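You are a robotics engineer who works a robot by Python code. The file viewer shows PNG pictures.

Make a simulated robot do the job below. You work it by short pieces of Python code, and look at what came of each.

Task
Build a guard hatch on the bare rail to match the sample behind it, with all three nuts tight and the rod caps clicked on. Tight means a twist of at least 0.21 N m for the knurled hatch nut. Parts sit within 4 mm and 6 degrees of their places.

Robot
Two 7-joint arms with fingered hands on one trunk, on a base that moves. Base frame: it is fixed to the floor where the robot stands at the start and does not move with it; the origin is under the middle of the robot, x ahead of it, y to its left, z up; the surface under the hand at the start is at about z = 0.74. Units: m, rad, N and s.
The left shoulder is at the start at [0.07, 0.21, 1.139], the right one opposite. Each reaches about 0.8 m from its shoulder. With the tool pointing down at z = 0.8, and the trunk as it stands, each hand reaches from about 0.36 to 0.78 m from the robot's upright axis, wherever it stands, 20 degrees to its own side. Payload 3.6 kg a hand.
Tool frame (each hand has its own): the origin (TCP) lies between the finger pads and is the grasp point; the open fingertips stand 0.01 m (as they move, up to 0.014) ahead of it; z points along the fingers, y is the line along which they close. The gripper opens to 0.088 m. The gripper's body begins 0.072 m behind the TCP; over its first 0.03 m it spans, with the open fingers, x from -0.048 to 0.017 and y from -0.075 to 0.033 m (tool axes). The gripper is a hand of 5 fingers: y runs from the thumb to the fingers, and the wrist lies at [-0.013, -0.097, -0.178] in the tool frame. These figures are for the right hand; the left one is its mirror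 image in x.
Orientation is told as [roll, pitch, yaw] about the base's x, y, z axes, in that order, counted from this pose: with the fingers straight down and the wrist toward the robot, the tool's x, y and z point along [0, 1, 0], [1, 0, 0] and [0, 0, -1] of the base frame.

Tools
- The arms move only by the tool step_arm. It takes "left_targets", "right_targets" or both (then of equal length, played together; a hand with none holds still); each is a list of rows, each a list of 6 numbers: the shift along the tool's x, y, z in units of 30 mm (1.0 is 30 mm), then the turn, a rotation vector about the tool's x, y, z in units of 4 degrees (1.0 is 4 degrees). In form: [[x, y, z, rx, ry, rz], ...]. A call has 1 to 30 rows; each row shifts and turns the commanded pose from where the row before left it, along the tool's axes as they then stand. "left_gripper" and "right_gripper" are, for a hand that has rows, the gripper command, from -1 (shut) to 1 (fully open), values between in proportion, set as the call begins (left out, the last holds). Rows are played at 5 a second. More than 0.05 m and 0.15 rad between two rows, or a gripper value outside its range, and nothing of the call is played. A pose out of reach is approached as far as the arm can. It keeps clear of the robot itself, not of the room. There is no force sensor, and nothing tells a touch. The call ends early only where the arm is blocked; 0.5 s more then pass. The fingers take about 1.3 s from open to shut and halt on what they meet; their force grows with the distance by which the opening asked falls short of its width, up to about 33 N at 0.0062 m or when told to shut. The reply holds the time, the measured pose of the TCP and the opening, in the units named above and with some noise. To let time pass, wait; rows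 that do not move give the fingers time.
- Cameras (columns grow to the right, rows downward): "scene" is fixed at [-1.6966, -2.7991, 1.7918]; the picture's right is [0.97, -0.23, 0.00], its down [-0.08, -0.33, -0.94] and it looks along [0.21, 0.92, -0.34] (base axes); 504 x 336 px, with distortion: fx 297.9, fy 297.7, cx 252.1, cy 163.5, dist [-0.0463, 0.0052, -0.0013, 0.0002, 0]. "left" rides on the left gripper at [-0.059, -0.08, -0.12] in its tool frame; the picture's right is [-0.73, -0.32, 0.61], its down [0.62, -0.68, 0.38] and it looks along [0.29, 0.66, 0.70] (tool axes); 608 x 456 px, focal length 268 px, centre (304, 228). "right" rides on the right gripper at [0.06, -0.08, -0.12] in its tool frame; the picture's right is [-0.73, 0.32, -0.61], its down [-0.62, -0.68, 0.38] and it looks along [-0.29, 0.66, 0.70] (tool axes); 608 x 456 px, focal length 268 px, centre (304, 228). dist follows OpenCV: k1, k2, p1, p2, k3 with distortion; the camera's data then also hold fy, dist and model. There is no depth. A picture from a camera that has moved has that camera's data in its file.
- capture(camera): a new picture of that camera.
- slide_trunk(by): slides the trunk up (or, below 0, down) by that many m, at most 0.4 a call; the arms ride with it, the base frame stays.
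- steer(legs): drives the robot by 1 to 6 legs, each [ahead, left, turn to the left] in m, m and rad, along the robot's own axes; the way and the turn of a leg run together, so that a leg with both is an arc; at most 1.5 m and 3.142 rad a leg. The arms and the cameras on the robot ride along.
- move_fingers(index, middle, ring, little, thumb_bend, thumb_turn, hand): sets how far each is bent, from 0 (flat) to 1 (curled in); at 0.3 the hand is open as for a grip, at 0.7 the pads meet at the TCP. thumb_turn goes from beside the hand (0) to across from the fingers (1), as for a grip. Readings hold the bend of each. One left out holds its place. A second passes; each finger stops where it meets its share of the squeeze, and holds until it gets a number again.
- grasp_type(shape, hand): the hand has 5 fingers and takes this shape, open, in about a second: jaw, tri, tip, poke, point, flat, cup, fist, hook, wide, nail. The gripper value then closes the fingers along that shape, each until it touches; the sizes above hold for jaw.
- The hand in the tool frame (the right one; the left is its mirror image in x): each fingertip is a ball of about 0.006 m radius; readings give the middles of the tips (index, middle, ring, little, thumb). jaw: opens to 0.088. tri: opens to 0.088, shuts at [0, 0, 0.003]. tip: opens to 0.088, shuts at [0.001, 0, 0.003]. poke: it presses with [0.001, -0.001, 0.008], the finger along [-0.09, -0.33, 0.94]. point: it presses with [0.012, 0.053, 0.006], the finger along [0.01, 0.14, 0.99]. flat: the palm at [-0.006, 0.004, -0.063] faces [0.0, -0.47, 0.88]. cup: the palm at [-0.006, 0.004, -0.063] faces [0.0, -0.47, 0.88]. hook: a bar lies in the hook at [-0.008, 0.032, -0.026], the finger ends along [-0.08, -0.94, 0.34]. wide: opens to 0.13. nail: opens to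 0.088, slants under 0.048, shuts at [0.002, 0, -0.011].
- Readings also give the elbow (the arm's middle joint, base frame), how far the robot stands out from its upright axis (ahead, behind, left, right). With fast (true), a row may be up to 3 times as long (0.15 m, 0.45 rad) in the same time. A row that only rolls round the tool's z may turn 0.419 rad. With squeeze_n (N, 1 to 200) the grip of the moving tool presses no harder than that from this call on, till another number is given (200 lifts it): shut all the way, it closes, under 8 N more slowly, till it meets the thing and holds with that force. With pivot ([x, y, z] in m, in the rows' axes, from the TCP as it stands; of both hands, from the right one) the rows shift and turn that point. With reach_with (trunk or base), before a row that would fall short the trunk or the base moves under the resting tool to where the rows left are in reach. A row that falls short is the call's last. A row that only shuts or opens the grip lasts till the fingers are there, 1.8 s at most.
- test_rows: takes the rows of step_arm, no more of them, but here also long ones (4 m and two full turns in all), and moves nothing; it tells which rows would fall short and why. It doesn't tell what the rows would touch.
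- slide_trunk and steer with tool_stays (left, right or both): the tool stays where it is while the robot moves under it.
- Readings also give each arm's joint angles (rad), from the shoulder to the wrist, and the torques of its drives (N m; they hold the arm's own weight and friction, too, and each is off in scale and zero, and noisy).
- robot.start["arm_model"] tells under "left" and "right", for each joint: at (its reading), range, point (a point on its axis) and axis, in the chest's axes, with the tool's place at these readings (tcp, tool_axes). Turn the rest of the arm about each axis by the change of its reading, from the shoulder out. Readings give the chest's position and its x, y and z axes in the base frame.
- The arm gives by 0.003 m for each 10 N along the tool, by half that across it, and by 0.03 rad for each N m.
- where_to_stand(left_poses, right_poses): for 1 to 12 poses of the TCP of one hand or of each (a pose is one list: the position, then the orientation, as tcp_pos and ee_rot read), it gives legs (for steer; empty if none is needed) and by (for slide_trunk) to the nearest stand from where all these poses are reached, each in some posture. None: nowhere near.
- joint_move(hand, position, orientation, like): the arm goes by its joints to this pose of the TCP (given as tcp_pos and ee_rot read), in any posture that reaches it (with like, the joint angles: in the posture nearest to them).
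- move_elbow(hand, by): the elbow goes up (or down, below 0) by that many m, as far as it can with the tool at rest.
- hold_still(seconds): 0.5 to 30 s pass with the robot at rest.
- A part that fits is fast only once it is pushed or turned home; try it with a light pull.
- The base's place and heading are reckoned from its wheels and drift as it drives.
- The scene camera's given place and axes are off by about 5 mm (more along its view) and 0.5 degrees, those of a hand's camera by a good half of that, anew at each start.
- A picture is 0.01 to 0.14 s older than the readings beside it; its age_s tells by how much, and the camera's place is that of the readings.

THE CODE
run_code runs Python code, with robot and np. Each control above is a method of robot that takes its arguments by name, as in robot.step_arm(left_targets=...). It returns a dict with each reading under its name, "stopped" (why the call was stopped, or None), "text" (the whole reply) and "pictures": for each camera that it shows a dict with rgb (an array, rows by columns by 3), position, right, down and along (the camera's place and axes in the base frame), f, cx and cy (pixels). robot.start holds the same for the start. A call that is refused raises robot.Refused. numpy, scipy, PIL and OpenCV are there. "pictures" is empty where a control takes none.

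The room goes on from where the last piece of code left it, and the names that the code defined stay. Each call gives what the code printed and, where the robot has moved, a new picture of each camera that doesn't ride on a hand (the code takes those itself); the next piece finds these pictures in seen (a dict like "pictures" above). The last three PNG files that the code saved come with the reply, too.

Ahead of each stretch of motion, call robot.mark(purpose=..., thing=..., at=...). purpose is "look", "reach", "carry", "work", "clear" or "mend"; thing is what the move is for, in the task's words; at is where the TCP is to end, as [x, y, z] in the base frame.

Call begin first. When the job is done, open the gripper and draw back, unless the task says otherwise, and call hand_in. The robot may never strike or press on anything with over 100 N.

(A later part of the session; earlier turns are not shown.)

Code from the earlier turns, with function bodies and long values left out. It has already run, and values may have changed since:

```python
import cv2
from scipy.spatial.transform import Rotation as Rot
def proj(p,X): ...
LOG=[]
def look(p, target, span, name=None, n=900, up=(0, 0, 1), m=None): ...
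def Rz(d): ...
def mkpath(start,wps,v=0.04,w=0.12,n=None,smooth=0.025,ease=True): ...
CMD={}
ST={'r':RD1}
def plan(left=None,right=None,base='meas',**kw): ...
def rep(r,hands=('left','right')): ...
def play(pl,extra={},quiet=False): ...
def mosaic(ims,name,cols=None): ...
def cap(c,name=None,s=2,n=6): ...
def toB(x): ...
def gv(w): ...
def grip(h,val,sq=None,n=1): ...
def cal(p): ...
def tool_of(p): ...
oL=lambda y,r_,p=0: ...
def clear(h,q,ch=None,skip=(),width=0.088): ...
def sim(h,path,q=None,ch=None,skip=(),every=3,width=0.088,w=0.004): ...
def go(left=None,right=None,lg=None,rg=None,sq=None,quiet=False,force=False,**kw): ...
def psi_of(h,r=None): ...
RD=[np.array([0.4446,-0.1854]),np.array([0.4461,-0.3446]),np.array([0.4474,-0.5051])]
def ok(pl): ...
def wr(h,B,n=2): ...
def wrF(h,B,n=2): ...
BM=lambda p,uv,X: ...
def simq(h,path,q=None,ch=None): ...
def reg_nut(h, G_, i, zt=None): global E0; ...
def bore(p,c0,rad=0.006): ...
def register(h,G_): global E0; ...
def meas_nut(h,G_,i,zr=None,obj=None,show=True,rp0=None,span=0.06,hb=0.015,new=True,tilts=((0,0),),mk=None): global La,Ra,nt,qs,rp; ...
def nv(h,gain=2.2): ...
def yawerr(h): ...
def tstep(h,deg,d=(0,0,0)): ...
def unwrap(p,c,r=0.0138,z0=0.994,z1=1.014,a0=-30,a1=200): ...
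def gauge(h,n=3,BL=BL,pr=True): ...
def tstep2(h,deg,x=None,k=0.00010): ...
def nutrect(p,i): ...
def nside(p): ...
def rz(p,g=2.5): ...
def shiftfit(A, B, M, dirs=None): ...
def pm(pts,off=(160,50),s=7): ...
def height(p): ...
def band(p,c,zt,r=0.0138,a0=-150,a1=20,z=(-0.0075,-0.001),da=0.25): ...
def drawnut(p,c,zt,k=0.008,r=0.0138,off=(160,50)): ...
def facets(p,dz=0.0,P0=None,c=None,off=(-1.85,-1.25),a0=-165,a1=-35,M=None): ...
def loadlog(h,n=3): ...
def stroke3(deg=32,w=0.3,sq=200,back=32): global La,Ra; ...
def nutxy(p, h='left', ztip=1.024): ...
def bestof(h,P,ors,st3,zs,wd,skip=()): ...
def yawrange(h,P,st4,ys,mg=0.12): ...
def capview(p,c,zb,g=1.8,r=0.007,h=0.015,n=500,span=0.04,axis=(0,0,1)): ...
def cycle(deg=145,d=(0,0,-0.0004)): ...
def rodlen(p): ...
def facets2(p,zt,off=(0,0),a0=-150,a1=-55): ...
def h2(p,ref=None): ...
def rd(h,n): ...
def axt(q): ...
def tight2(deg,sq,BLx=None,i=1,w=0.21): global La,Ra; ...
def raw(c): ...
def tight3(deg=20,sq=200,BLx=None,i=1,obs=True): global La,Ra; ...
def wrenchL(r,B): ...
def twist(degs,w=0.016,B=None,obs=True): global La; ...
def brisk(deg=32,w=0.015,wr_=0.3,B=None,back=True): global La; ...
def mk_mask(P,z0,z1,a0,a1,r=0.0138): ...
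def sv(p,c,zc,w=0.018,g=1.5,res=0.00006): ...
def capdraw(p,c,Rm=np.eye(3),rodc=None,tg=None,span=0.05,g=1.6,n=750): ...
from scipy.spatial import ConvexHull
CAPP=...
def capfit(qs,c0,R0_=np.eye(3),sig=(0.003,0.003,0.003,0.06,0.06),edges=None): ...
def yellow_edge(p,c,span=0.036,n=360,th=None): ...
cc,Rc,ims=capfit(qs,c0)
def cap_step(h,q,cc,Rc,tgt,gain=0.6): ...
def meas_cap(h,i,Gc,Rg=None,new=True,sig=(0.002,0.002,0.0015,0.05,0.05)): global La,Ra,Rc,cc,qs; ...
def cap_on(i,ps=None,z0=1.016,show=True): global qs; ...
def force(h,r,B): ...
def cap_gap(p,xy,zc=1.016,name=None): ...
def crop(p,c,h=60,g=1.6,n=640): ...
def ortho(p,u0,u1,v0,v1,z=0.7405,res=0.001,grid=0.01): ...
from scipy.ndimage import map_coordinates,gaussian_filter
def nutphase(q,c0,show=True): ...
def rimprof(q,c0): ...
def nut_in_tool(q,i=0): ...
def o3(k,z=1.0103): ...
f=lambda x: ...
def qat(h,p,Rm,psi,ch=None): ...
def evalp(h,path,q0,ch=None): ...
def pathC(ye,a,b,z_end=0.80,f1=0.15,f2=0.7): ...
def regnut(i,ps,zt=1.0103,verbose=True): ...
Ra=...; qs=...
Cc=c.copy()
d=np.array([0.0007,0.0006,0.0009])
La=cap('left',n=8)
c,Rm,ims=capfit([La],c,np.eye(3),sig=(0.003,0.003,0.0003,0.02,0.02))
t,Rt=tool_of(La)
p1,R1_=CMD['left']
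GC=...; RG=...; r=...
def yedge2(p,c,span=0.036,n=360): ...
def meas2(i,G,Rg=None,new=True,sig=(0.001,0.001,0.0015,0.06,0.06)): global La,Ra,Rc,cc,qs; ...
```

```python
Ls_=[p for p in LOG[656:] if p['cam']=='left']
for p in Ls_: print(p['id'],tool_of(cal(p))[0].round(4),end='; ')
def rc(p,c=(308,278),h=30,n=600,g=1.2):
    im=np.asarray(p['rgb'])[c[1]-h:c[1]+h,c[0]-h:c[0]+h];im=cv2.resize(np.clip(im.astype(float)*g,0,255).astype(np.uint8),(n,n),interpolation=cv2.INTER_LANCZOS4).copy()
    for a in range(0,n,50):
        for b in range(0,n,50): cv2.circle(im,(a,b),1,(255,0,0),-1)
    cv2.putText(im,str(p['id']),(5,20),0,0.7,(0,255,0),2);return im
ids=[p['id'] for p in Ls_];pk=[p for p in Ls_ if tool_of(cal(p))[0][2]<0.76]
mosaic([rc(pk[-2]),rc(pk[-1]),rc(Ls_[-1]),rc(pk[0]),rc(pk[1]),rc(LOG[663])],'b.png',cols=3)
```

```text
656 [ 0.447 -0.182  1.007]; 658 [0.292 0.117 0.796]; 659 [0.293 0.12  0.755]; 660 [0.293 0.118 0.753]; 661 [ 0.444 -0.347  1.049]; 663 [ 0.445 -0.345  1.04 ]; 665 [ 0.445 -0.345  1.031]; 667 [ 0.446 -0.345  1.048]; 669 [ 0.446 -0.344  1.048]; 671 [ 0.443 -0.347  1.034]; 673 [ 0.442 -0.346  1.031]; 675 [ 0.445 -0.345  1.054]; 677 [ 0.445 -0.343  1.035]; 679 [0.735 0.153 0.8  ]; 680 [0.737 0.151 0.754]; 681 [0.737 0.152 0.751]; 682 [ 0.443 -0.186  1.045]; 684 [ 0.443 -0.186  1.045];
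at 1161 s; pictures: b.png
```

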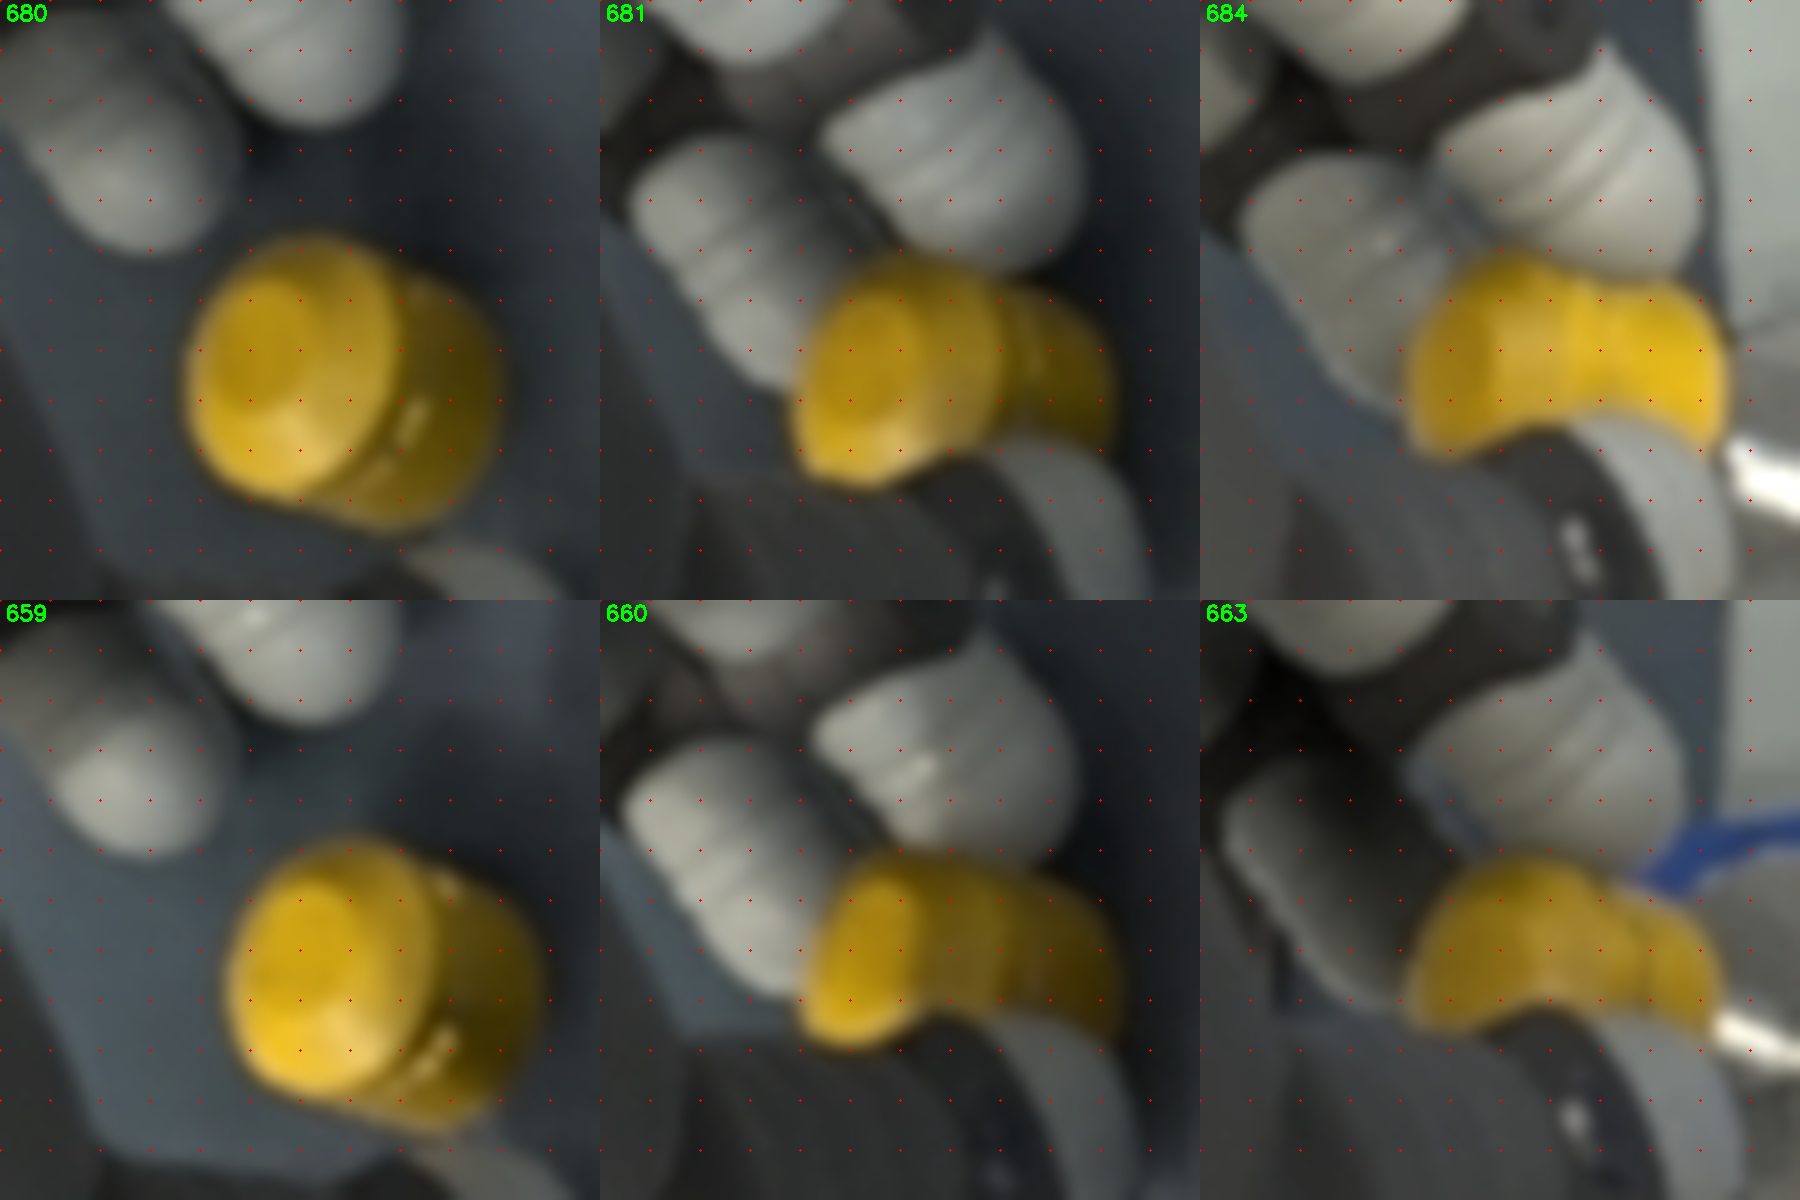

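```python
print(np.unique(np.c_[np.hypot(CAPP[:,0],CAPP[:,1]).round(4),CAPP[:,2].round(4)],axis=0)*1e3)
AA=np.linspace(0,2*np.pi,40,endpoint=False)
def ring(r_,z): return np.c_[r_*np.cos(AA),r_*np.sin(AA),z+0*AA]
def ovl(q,c,Rm,ctr,g=1.2,n=600,span=0.034):
    l=look(q,ctr,span,n=n);im=np.clip(l['rgb']*g,0,255).astype(np.uint8).copy()
    for (r_,z),col in (((0.0036,0.0145),(0,0,255)),((0.0076,0.0110),(255,0,0)),((0.0071,0.0),(255,0,0))):
        for uv in proj(l,c+ring(r_,z)@Rm.T): cv2.circle(im,(int(uv[0]),int(uv[1])),2,col,-1)
    return im
q681=cal(LOG[681]);ims=[ovl(q681,c,np.eye(3),c+[0,0,0.007])]
t,Rt=tool_of(qs[1]);c0=t+Rt@np.array([-0.002,-0.0015,0.011]);E=[yedge2(qs[0],c0+[0,0,0.007]),yellow_edge(qs[1],c0+[0,0,0.007],th=45)]
for lean in ((0,0),(10,6)):
    R0_=Rot.from_rotvec(np.radians([-lean[1],lean[0],0])).as_matrix();cc,Rc,_=capfit(qs,c0,R0_,sig=(0.002,0.002,0.002,0.2,0.2),edges=E)
    print(((cc[:2]-RD[0])*1e3).round(1),cc[2].round(4),np.degrees(Rc[:2,2]).round(1),(Rt.T@(cc-t)*1e3).round(1))
    ims+=[ovl(qs[1],cc,Rc,c0+[0,0,0.007]),ovl(qs[0],cc,Rc,c0+[0,0,0.007],g=1.8)]
    if lean==(0,0): ims.append(ovl(cal(LOG[680]),Cc,np.eye(3),Cc+[0,0,0.007]))
mosaic(ims,'b.png',cols=3)
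```

```text
[[ 2.  14.3]
 [ 5.  13.5]
 [ 6.7  0. ]
 [ 7.1  0.5]
 [ 7.1 12. ]
 [ 7.2  0.5]
 [ 7.2 12. ]]
[-4.3  0.4] 1.0358 [21.7 -3.8] [-3.  -3.3 10.3]
[-4.3  0.4] 1.0358 [22.1 -3.6] [-3.  -3.3 10.3]
at 1161 s; pictures: b.png
```

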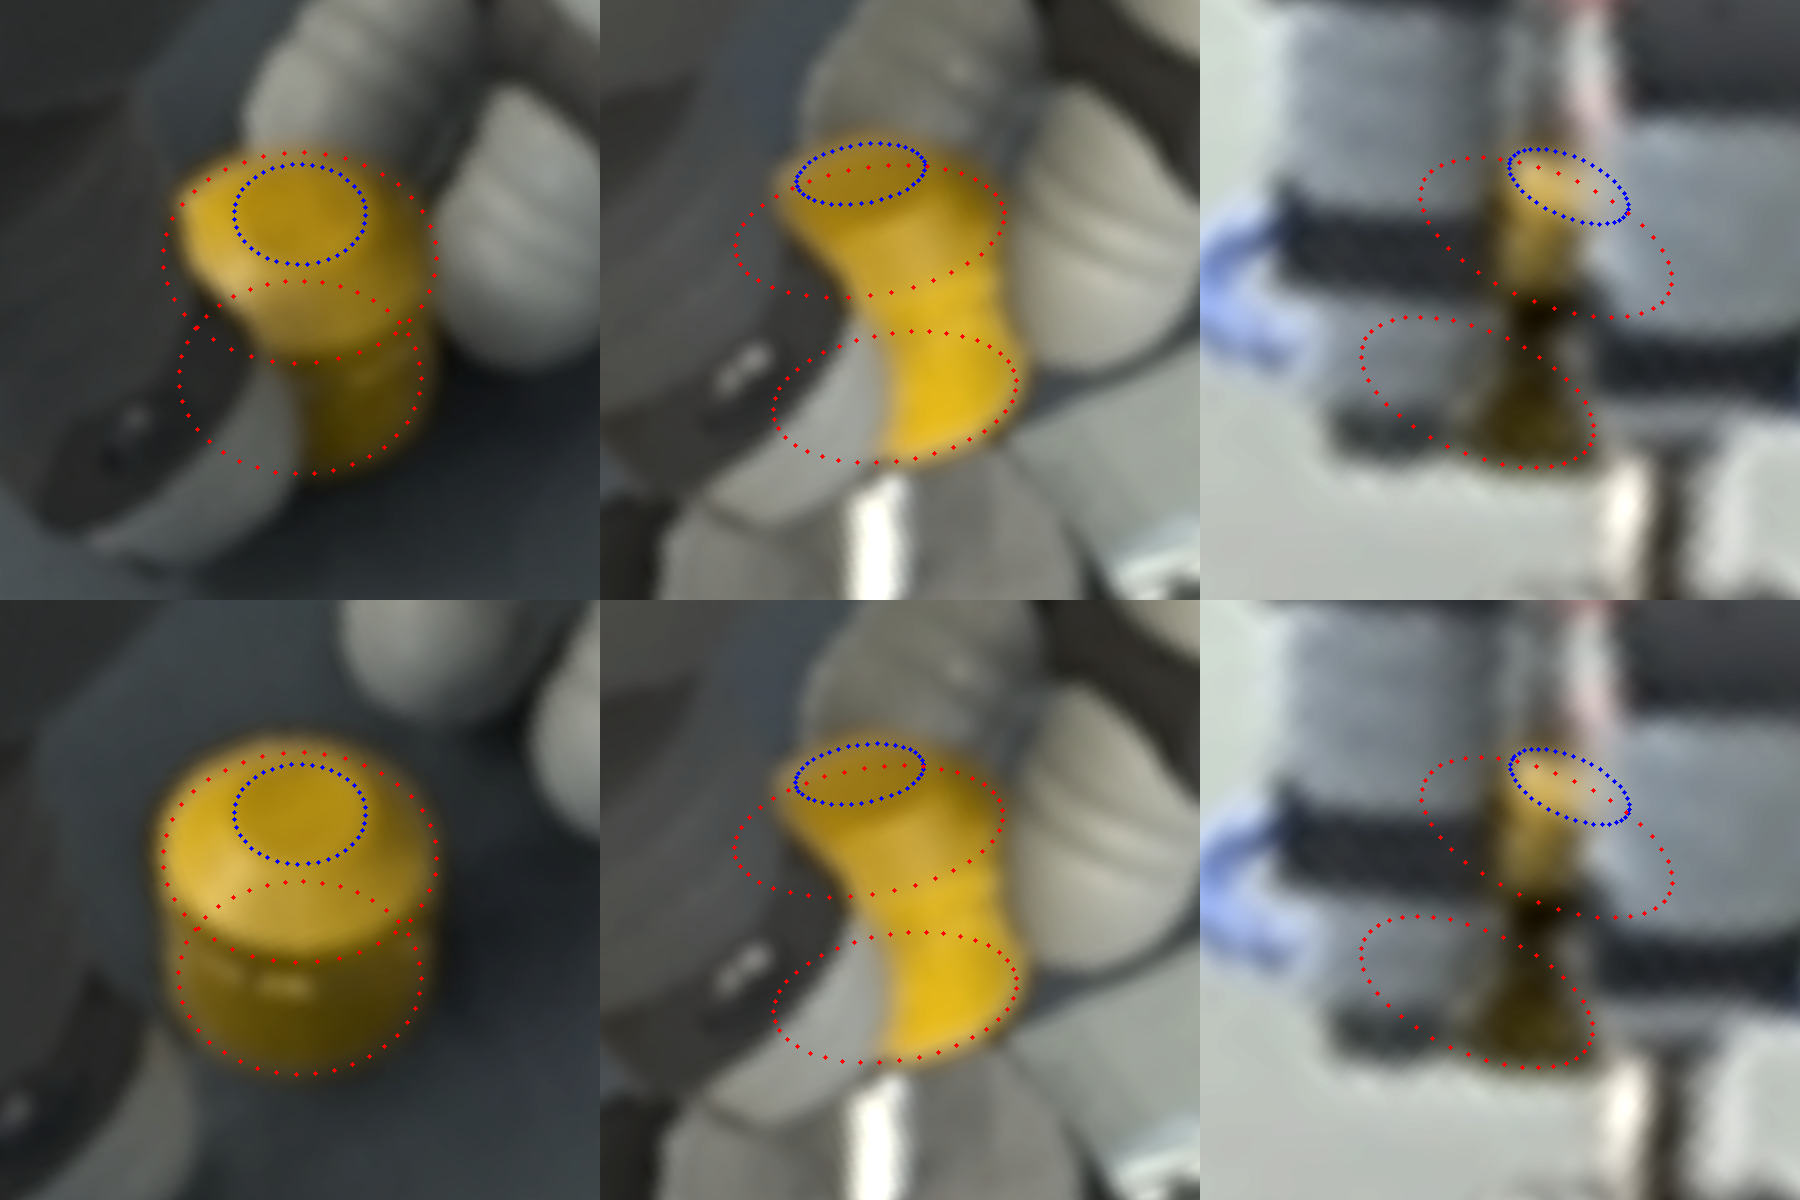

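```python
ims=[];ims2=[];CAND={}
vw=np.array([0.853,-0.522]);lf=np.array([0.522,0.853])
for aw,le in ((4,7),(9,8),(14,8)):
    lean=aw*vw+le*lf;R0_=Rot.from_rotvec(np.radians([-lean[1],lean[0],0])).as_matrix();cc,Rc,_=capfit(qs,c0,R0_,sig=(0.002,0.002,0.002,0.002,0.002),edges=E);CAND[aw]=(cc,Rc)
    print(aw,((cc[:2]-RD[0])*1e3).round(1),cc[2].round(4),np.degrees(Rc[:2,2]).round(1),'bottom',(Rt.T@(cc-t)*1e3).round(1),'at tips',(Rt.T@(cc+Rc[:,2]*0.008-t)*1e3).round(1))
    q=dict(qs[1]);a=np.asarray(q['rgb']).astype(float)[...,0];q['rgb']=np.repeat(np.clip((a-95)*2.4,0,255)[...,None],3,2).astype(np.uint8)
    ims.append(ovl(q,cc,Rc,c0+[0,0,0.007],g=1,span=0.026));ims2.append(ovl(qs[0],cc,Rc,c0+[0,0,0.007],g=2.2))
mosaic(ims+ims2,'b.png',cols=3)
```

```text
4 [-2.6 -0.6] 1.0352 [7.1 3.7] bottom [-1.8 -1.8 10.9] at tips [-0.6 -1.9  3. ]
9 [-3.1 -0.3] 1.0353 [11.8  2. ] bottom [-2.2 -2.2 10.8] at tips [-0.5 -1.8  3. ]
14 [-3.6 -0.1] 1.0355 [15.9 -0.5] bottom [-2.5 -2.6 10.6] at tips [-0.4 -1.7  2.9]
at 1161 s; pictures: b.png
```

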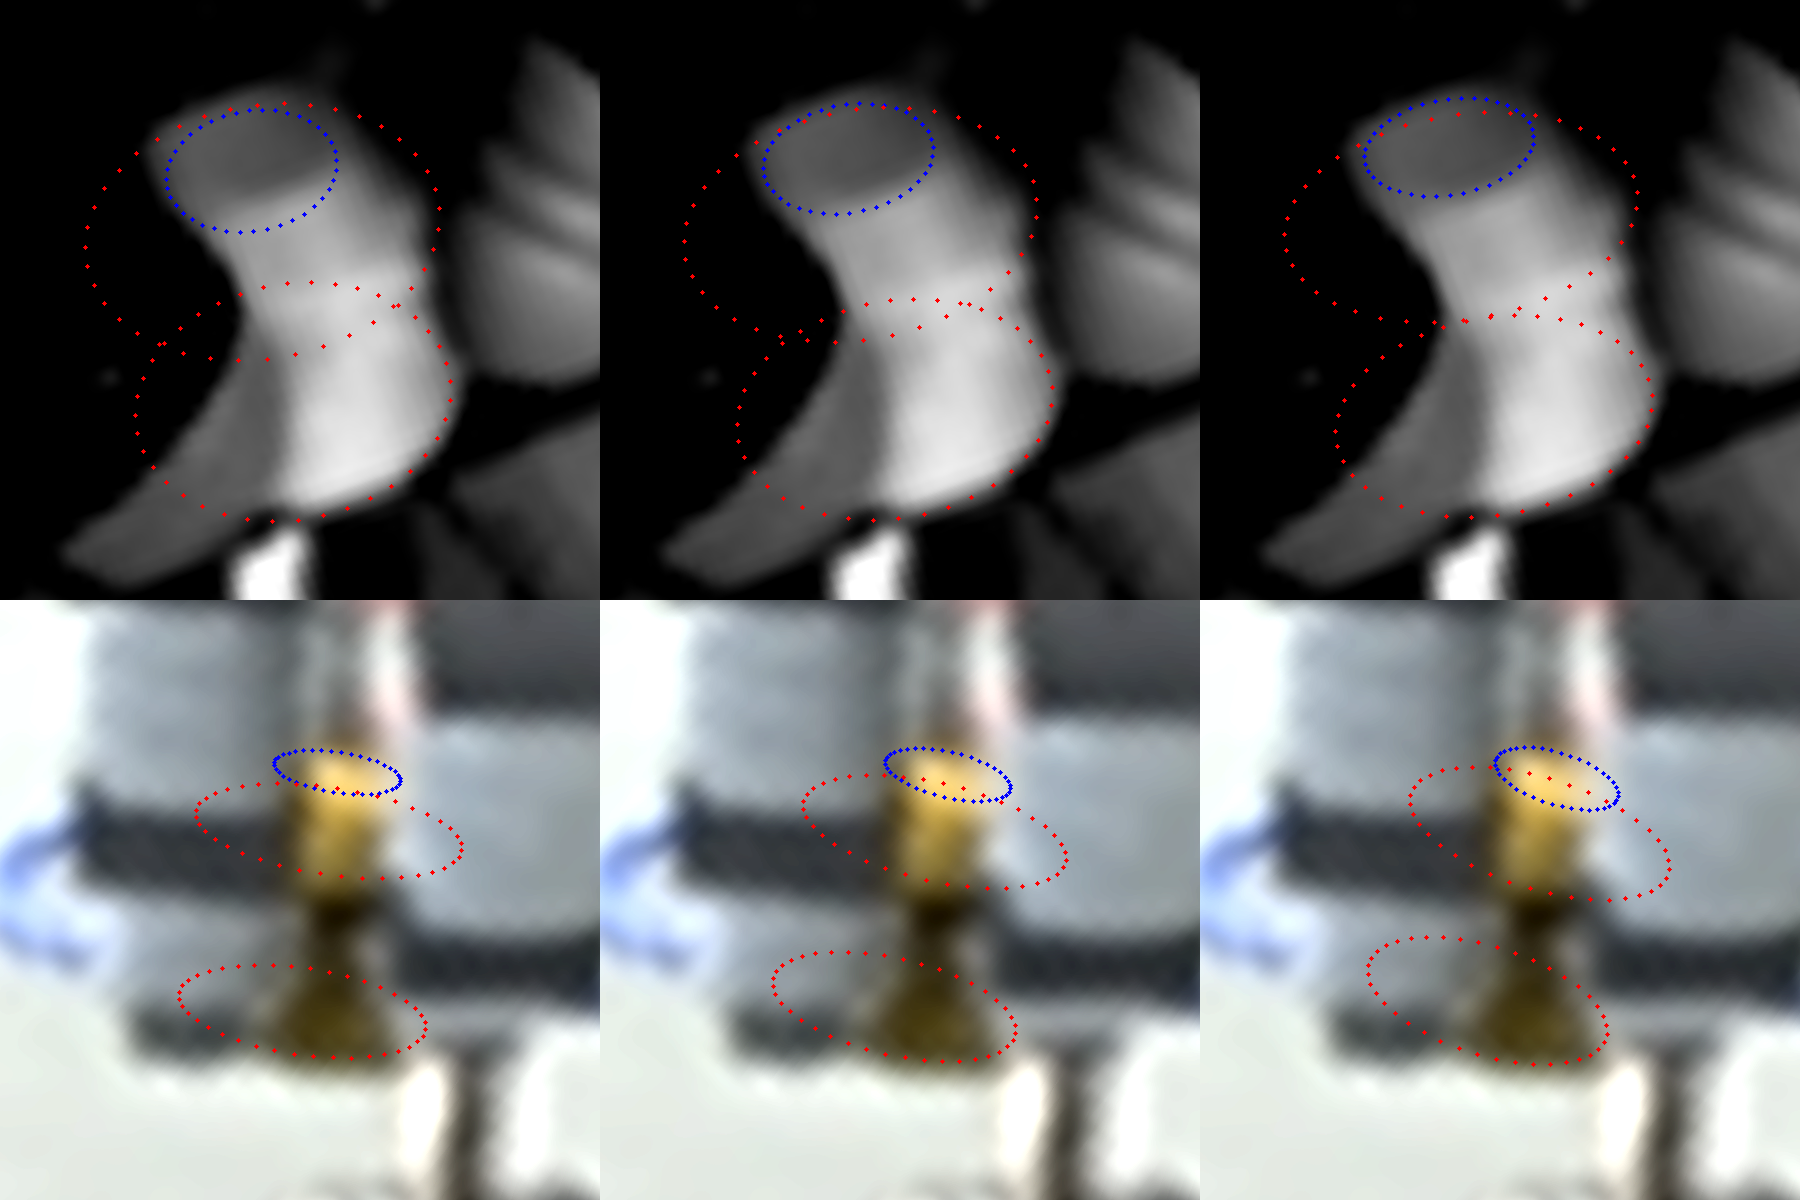

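```python
lean=10.5*vw+9*lf;R0_=Rot.from_rotvec(np.radians([-lean[1],lean[0],0])).as_matrix();cc,Rc,_=capfit(qs,c0,R0_,sig=(0.002,0.002,0.002,0.002,0.002),edges=E);t,Rt=tool_of(qs[1]);GC,RG=Rt.T@(cc-t),Rt.T@Rc;print(np.degrees(Rc[:2,2]),GC)
q0=np.array(ST['r']['left_joint angles'])
def cap_to(tgt,gain,dy):
    Q=Rz(dy)@Rot.from_rotvec(np.cross(Rc[:,2],[0,0,1])*gain).as_matrix();p0_,R0c=CMD['left'];return (p0_+(np.array(tgt)+Q@(t-cc))-t,Q@R0c)
for gain in (0.6,0.8):
    for dy in (0,-10,-18):
        a=cap_to(np.r_[RD[0],1.028],gain,dy);path=mkpath(CMD['left'],[a,(a[0]-[0,0,0.012],a[1])],v=0.004,w=0.05);q,s,Q=evalp('left',path,q0);print(gain,dy,q.round(2),s,clear('left',q,skip=('rod1',),width=0.012)[:2])
```

```text
[13.561  2.104] [-0.002 -0.002  0.011]
0.6 0 [ 0.82  1.15 -1.61  2.36  0.51 -0.67  0.27] err 0.000 mg 0.13 min|q6| 0.67 dq 0.10 [(0.009, 'nut1', 'fing'), (0.022, 'f_black', 'fing')]
0.6 -10 [ 0.89  1.15 -1.65  2.31  0.77 -0.59 -0.06] err 0.000 mg 0.17 min|q6| 0.59 dq 0.05 [(0.009, 'nut1', 'fing'), (0.022, 'f_black', 'fing')]
0.6 -18 [ 0.91  1.14 -1.63  2.27  1.01 -0.58 -0.37] err 0.000 mg 0.17 min|q6| 0.58 dq 0.08 [(0.009, 'nut1', 'fing'), (0.021, 'f_pin', 'thumb')]
0.8 0 [ 0.78  1.15 -1.59  2.37  0.4  -0.68  0.31] err 0.000 mg 0.11 min|q6| 0.67 dq 0.10 [(0.009, 'nut1', 'fing'), (0.022, 'f_black', 'fing')]
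0.8 -10 [ 0.87  1.16 -1.65  2.33  0.65 -0.58 -0.  ] err 0.000 mg 0.15 min|q6| 0.58 dq 0.03 [(0.009, 'nut1', 'fing'), (0.022, 'f_black', 'fing')]
0.8 -18 [ 0.89  1.16 -1.64  2.29  0.91 -0.55 -0.32] err 0.000 mg 0.17 min|q6| 0.55 dq 0.07 [(0.009, 'nut1', 'fing'), (0.021, 'f_pin', 'thumb')]
at 1161 s; pictures: none, as the robot has not moved
```

```python
robot.mark(purpose='carry',thing='rod cap',at=toB(np.r_[RD[0],1.028]))
r=go(left=[cap_to(np.r_[RD[0],1.0285],0.8,0)],base='cmd',v=0.003,w=0.04);print(r['left_fingertips'])
def meas3(i,sig=(0.0006,0.0006,0.0006,0.01,0.01)):
    global La,Ra,qs,cc,Rc,t,Rt
    La=cap('left',n=10);Ra=cap('right',n=12);qs,nt=regnut(i,[Ra,La],verbose=False);t,Rt=tool_of(qs[1]);c0=t+Rt@GC;R0_=Rt@RG;m=c0+R0_[:,2]*0.007
    print('by the grip: off',((c0[:2]-RD[i])*1e3).round(1),c0[2].round(4))
    cc,Rc,ims=capfit(qs,c0,R0_,sig=sig,edges=[yedge2(qs[0],m),yellow_edge(qs[1],m,th=40)])
    print('cap bottom off',((cc[:2]-RD[i])*1e3).round(1),'z',cc[2].round(4),'top leans',np.degrees(Rc[:2,2]).round(1),'in tool',(Rt.T@(cc-t)*1e3).round(1))
    tg=np.r_[RD[i],cc[2]-0.003];mosaic([ovl(qs[0],cc,Rc,m,g=1.8,n=720),ovl(qs[1],cc,Rc,m,n=720)]+[capdraw(q,cc,Rc,rodc=RD[i],tg=tg,n=720,g=1.3) for q in qs],'m.png',cols=2)
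meas3(0)
```

```text
left [ 0.444 -0.187  1.04 ]  err mm [-2.7 -0.1  0.6] deg [ 0.21 -0.11 -0.08] w 0.0086 q [ 0.82  1.18 -1.61  2.42  0.42 -0.7   0.32] tq [ 5.3  5.6  2.7  2.5 -0.   0.6 -0.1]
t 1163.8 stopped None chest [ 0.129 -0.315  1.401]
[[-0.0078, 0.0057, 0.0025], [0.0067, 0.0074, 0.003], [0.0216, -0.0038, -0.0541], [0.0309, -0.0055, -0.0579], [-0.0013, -0.0132, 0.0023]]
by the grip: off [-0.4 -0. ] 1.0292
cap bottom off [ 0.7 -1.5] z 1.028 top leans [ 4.5 -2.9] in tool [-2.2 -0.5 12. ]
at 1164 s; pictures: scene, m.png
```

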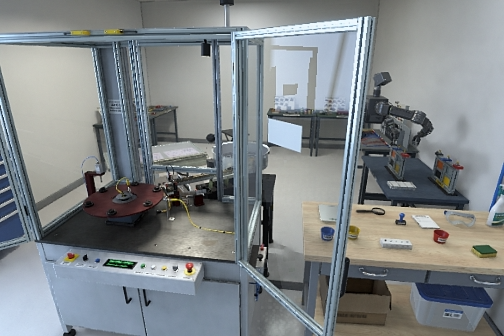

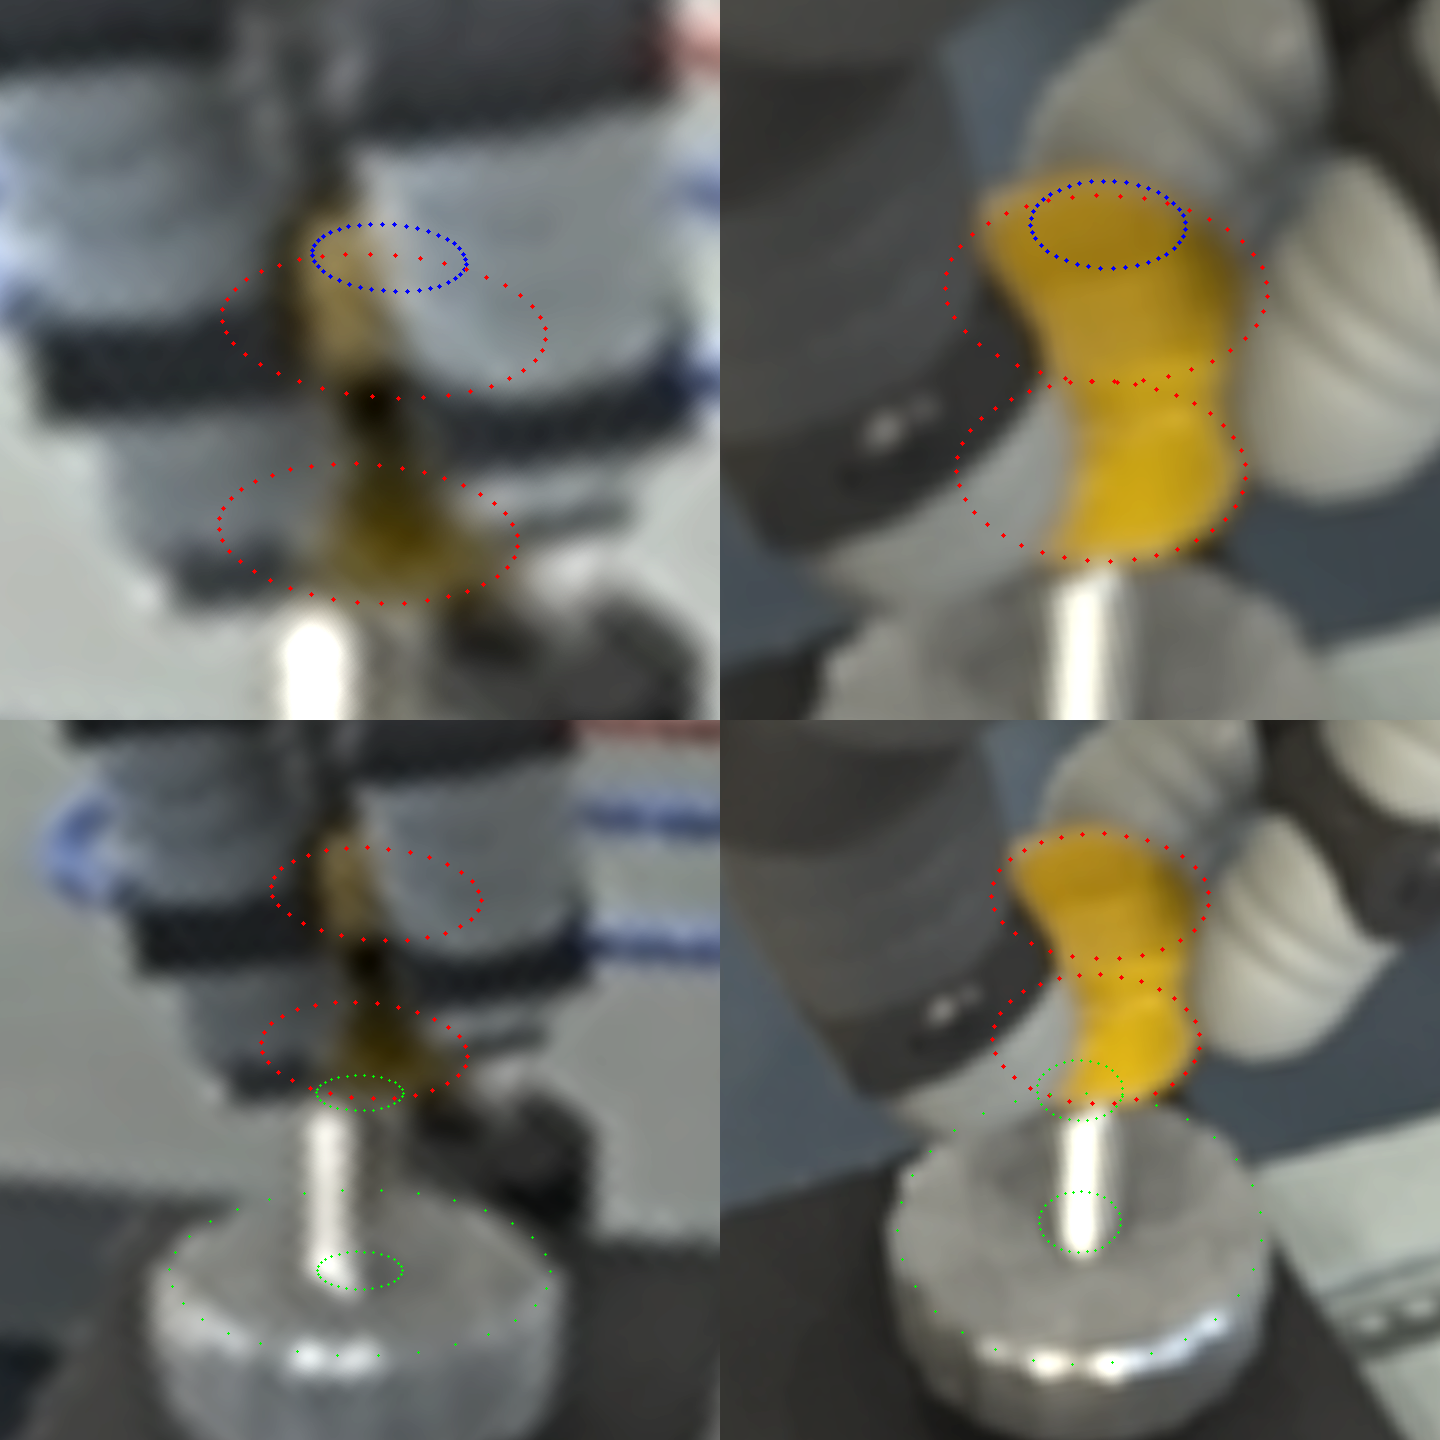

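```python
p1,R1_=CMD['left'];B0=np.array(ST['r']['left_joint torques']);d=np.array([0.0,0.0007,0])
robot.mark(purpose='carry',thing='rod cap',at=toB(np.r_[RD[0],1.028]))
r=go(left=[(p1+d+[0,0,-0.002],R1_),(p1+d+[0,0,-0.012],R1_)],base='cmd',v=0.0022,smooth=0);print(r['left_fingertips'],force('left',r,B0));meas3(0,sig=(0.001,0.001,0.002,0.03,0.03))
```

```text
left [ 0.443 -0.186  1.029]  err mm [-3.6  0.4  1.6] deg [ 0.24 -0.06  0.  ] w 0.009 q [ 0.8   1.16 -1.62  2.39  0.39 -0.68  0.32] tq [ 5.6  5.4  3.1  1.6 -0.2  0.3 -0.1]
t 1165.5 stopped None chest [ 0.13  -0.314  1.399]
[[-0.0078, 0.0057, 0.0025], [0.0067, 0.0074, 0.003], [0.0216, -0.0038, -0.0541], [0.0309, -0.0055, -0.0579], [-0.0013, -0.0132, 0.0023]] [ 1.9 -0.1 -1.9]
by the grip: off [-1.8  0.8] 1.0189
cap bottom off [-0.8  0.1] z 1.0176 top leans [  8.6 -12. ] in tool [-2.  -1.4 12.2]
at 1165 s; pictures: scene, m.png
```

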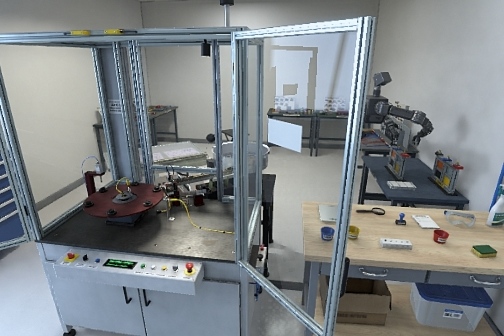

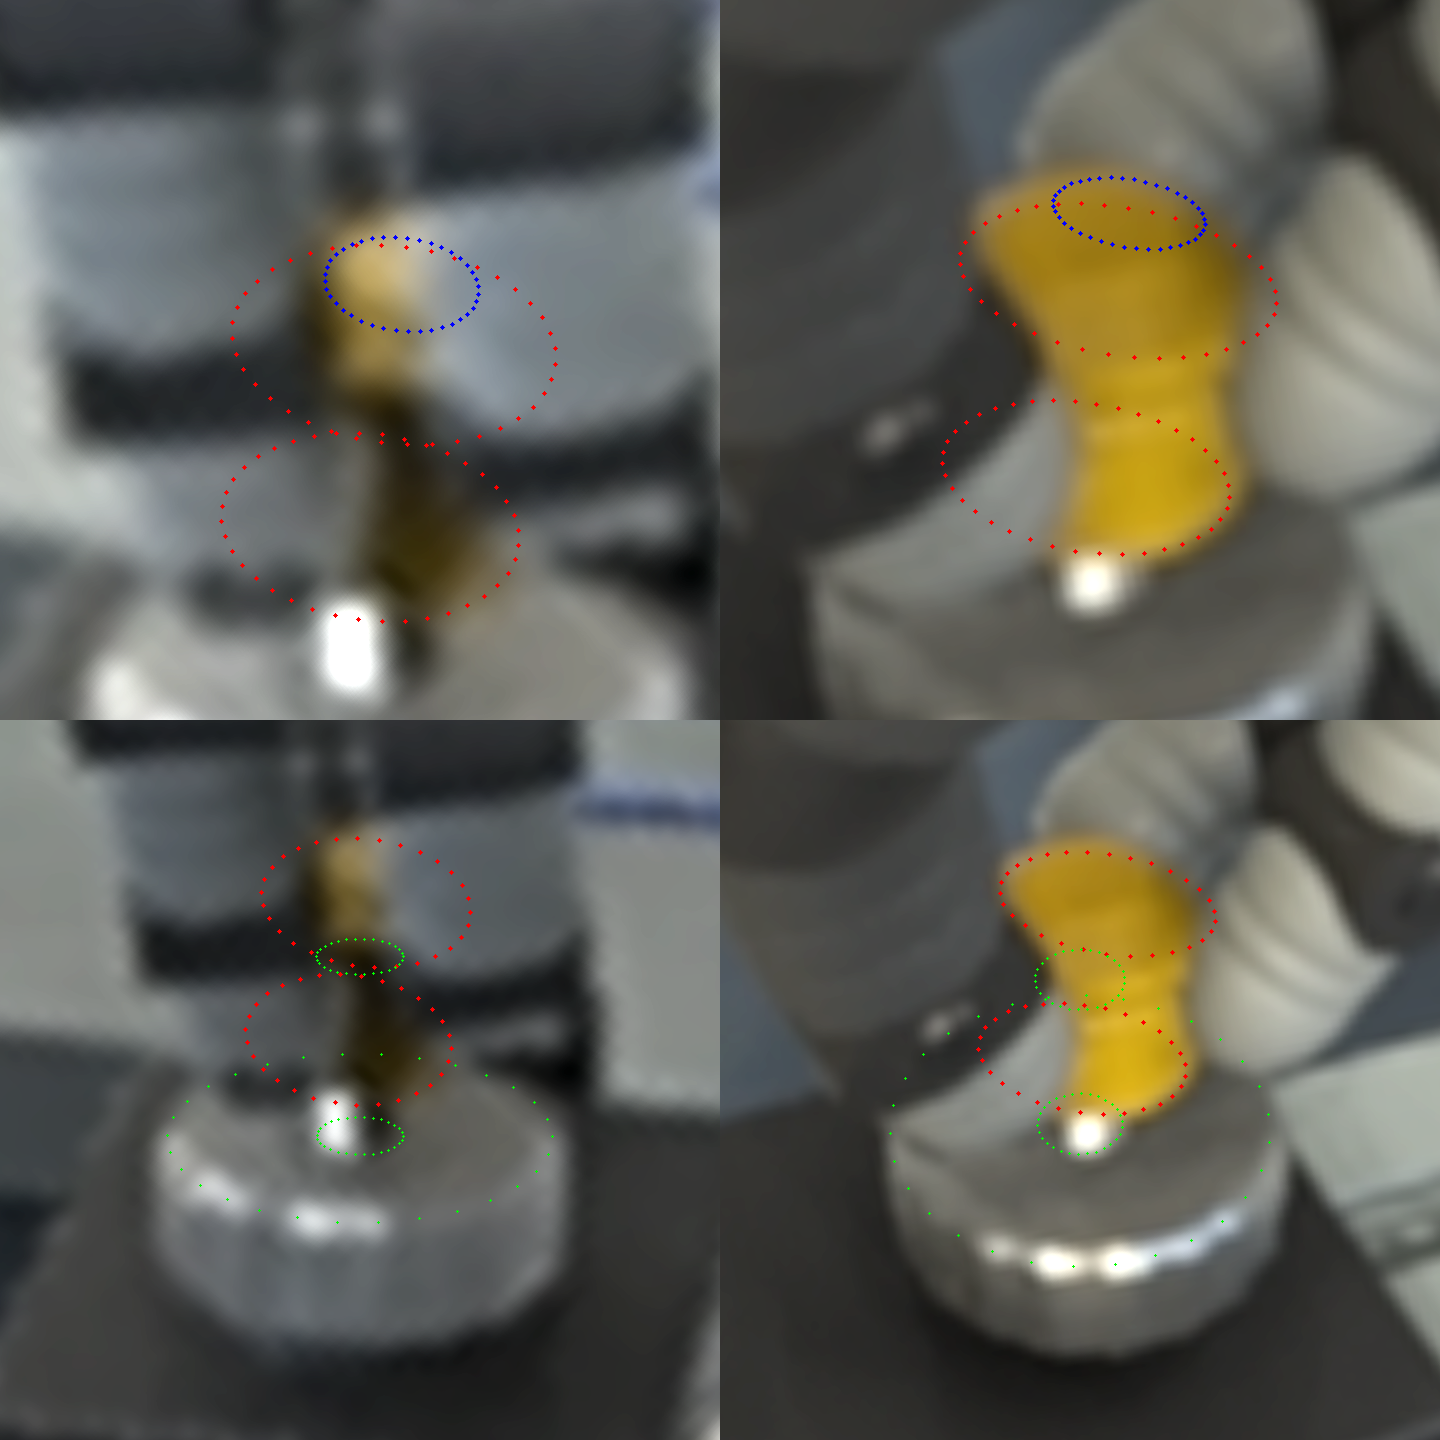

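```python
p1,R1_=CMD['left']
r=go(left=[(p1+[0.0006,0,-0.0018],R1_)],base='cmd',v=0.002)
robot.mark(purpose='work',thing='rod cap',at=toB(np.r_[RD[0],1.034]))
r=grip('left',gv(0.024));p1,R1_=CMD['left'];Rp=oL(-68,0);pp=np.r_[RD[0]+[0.0015,0.0008],1.048]
r=go(left=[(p1+[0,0,0.012],R1_),(pp,Rp)],base='cmd',v=0.006,w=0.06,smooth=0.004)
La=cap('left',n=8);Ra=cap('right',n=10)
mosaic([cap_gap(Ra,RD[0]),cap_gap(La,RD[0])],'b.png')
qs,nt=regnut(0,[Ra,La],verbose=False);t,Rt=tool_of(qs[1]);print('rod in tool',(Rt.T@(np.r_[RD[0],1.03]-t)*1e3).round(1),r['left_fingertips'])
```

```text
left [ 0.444 -0.185  1.027]  err mm [-2.6  1.2  1.6] deg [ 0.2  -0.14 -0.04] w 0.0089 q [ 0.8   1.16 -1.62  2.39  0.38 -0.68  0.32] tq [ 5.   5.6  2.8  0.7 -0.1  0.1 -0.1]
t 1165.9 stopped None chest [ 0.129 -0.314  1.399]
left [ 0.445 -0.186  1.026]  err mm [-1.7 -0.1  0.6] deg [ 0.28 -0.08 -0.01] w 0.0254 q [ 0.79  1.16 -1.62  2.38  0.38 -0.67  0.32] tq [ 5.4  5.5  2.9  2.2  0.   0.5 -0.1]
t 1167.6 stopped None chest [ 0.13  -0.314  1.401]
[[-0.0084, 0.0168, 0.0028], [0.0072, 0.0189, 0.0021], [0.0206, -0.0063, -0.0469], [0.0308, -0.0067, -0.054], [-0.0011, -0.0189, 0.002]] [0.6, 0.59, 0.96, 0.98, 0.58, 1.0]
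left [ 0.445 -0.184  1.048]  err mm [-1.1  0.6  0.3] deg [ 0.17 -0.2  -0.11] w 0.0254 q [ 0.97  1.18 -1.64  2.37  0.85 -0.68  0.15] tq [ 6.8  4.6  3.3  2.   0.2  0.5 -0.1]
t 1169.6 stopped None chest [ 0.13  -0.314  1.401]
691 right el 25 d 0.40 gap 6.56
690 left el 56 d 0.18 gap 6.84
rod in tool [-1.8  0.9 18.7] [[-0.0084, 0.0168, 0.0028], [0.0072, 0.0189, 0.0021], [0.021, -0.0062, -0.046], [0.0306, -0.0069, -0.0521], [-0.0011, -0.0189, 0.002]]
at 1170 s; pictures: scene, b.png
```

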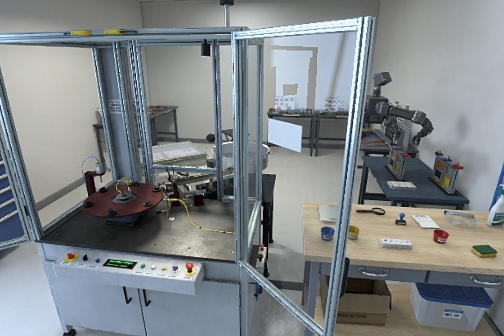

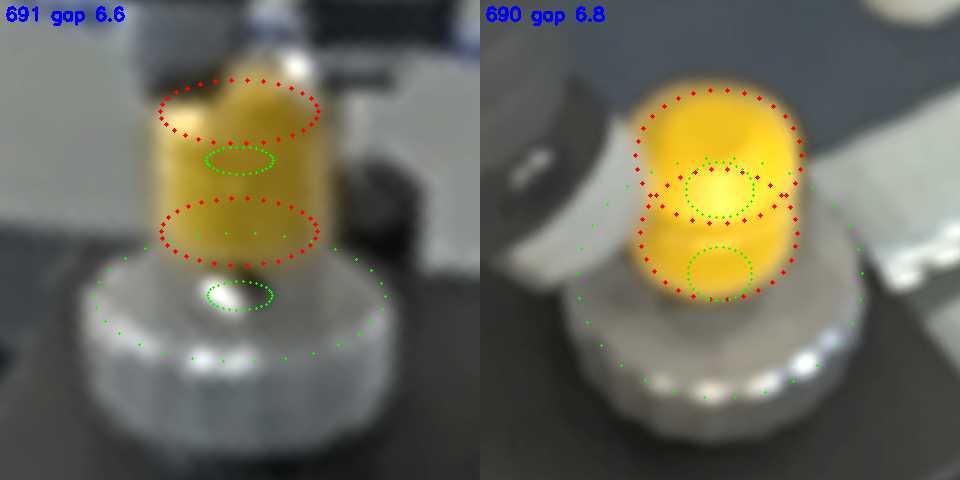

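```python
p1,R1_=CMD['left'];r=grip('left',gv(0.003),sq=25);p1=p1+R1_@np.array([-0.0012,-0.0002,0])
r=go(left=[(np.r_[p1[:2],1.0415],R1_)],base='cmd',v=0.004);B0=np.array(r['left_joint torques'])
r=go(left=[(np.r_[p1[:2],1.031],R1_)],base='cmd',v=0.003);print(r['left_fingertips'],force('left',r,B0),np.array(r['left_joint torques'])-B0)
La=cap('left',n=3);Ra=cap('right',n=6);qs,nt=regnut(0,[Ra,La],verbose=False);mosaic([capdraw(q,np.r_[RD[0],1.0154],rodc=RD[0],span=0.06,n=640,g=1.3) for q in qs],'b.png')
```

```text
left [ 0.445 -0.184  1.048]  err mm [-1.1  0.6  0.4] deg [ 0.19 -0.21 -0.11] w 0.0037 q [ 0.97  1.18 -1.64  2.37  0.85 -0.68  0.15] tq [ 6.1  4.8  3.1  1.9  0.2  0.6 -0.1]
t 1171.2 stopped None chest [ 0.13  -0.314  1.401]
[[-0.0063, 0.0049, 0.0016], [0.0072, 0.0028, 0.0011], [0.0206, -0.006, -0.0494], [0.0304, -0.007, -0.0541], [-0.0005, -0.0024, -0.0005]] [0.71, 0.71, 0.97, 0.98, 0.73, 1.0]
left [ 0.444 -0.183  1.042]  err mm [-0.8  2.   0.1] deg [ 0.2  -0.18 -0.11] w 0.0035 q [ 0.95  1.17 -1.65  2.35  0.83 -0.66  0.15] tq [ 5.9  4.4  3.2  1.8  0.   0.6 -0.1]
t 1172.1 stopped None chest [ 0.13  -0.314  1.401]
left [ 0.445 -0.185  1.037]  err mm [ 0.2 -0.5  5.6] deg [-0.06 -0.44 -0.06] w 0.0035 q [ 0.94  1.16 -1.65  2.34  0.81 -0.65  0.15] tq [ 3.   5.9  0.4 -0.1  0.4 -1.6 -0.1]
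t 1173.9 stopped None chest [ 0.13  -0.315  1.402]
[[-0.0079, 0.0077, 0.0024], [0.0083, 0.0065, 0.0026], [0.0207, -0.0057, -0.0478], [0.0299, -0.0067, -0.0515], [0.0002, -0.0092, 0.003]] [-4.2  6.5 -6.1] [-2.9   1.54 -2.82 -1.9   0.33 -2.21  0.  ]
at 1174 s; pictures: scene, b.png
```

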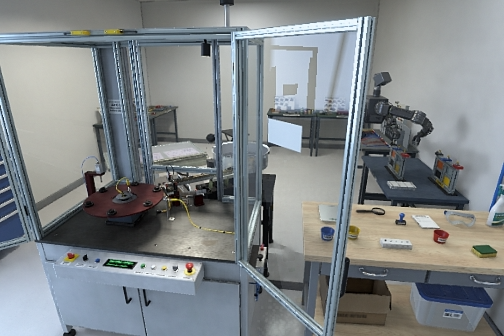

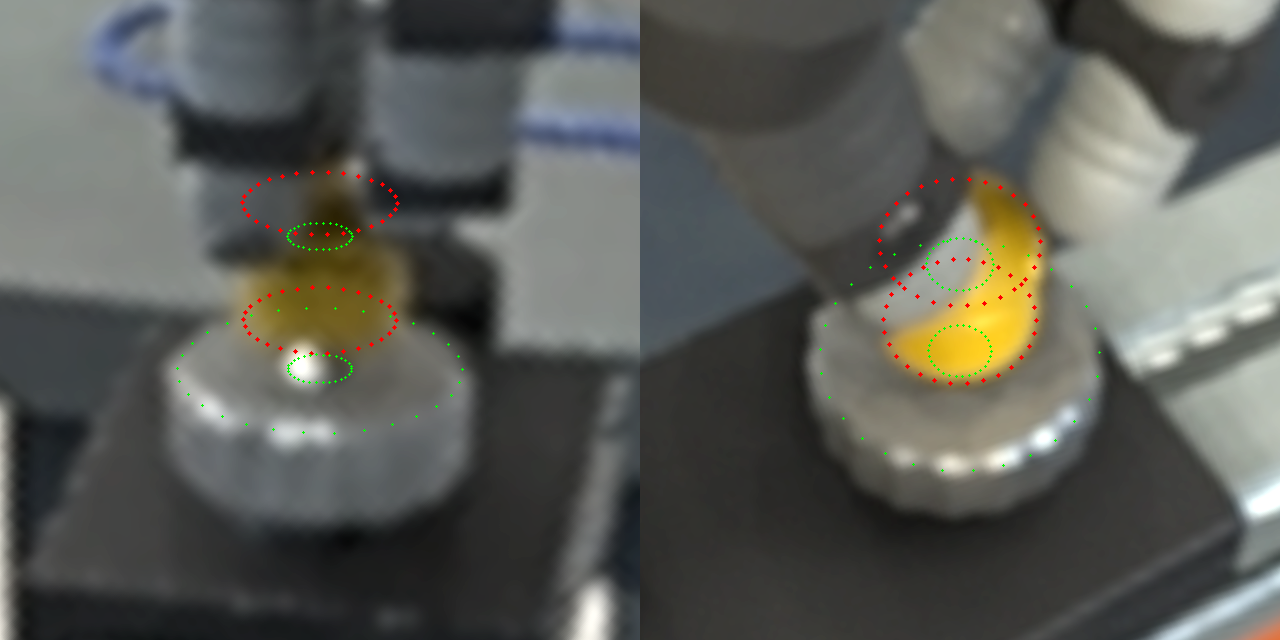

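```python
r=go(left=[(np.r_[p1[:2],1.0288],R1_)],base='cmd',v=0.002);print(r['left_fingertips'],force('left',r,B0))
r=go(left=[(np.r_[p1[:2],1.05],R1_)],base='cmd',v=0.008,lg=gv(0.026));print(r['left_fingertips'])
La=cap('left',n=8);Ra=cap('right',n=12)
mosaic([cap_gap(Ra,RD[0]),cap_gap(La,RD[0]),cap_gap(Ra,RD[1])],'b.png')
```

```text
left [ 0.443 -0.184  1.033]  err mm [-1.9  1.   4.5] deg [ 0.16 -0.27 -0.18] w 0.0037 q [ 0.93  1.16 -1.65  2.33  0.81 -0.65  0.14] tq [ 3.6  4.7  1.  -0.1  0.2 -0.6 -0.2]
t 1175.0 stopped None chest [ 0.129 -0.314  1.4  ]
[[-0.0079, 0.0086, 0.0039], [0.007, 0.0118, 0.0057], [0.0207, -0.0057, -0.0478], [0.0299, -0.0067, -0.0515], [0.0002, -0.0065, 0.0022]] [-1.   1.3 -8.2]
left [ 0.443 -0.184  1.051]  err mm [-1.9  1.1  1.1] deg [ 0.18 -0.16 -0.2 ] w 0.0257 q [ 0.96  1.18 -1.63  2.37  0.85 -0.68  0.14] tq [ 6.7  5.1  3.4  1.7  0.2  0.5 -0.1]
t 1176.6 stopped None chest [ 0.131 -0.313  1.401]
[[-0.0076, 0.0179, 0.004], [0.0066, 0.0193, 0.0024], [0.0207, -0.0057, -0.0478], [0.0299, -0.0067, -0.0515], [0.0001, -0.0197, 0.003]]
695 right el 26 d 0.40 gap 5.39
694 left el 57 d 0.19 gap 4.74
695 right el 40 d 0.27 gap 5.10
at 1177 s; pictures: scene, b.png
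```

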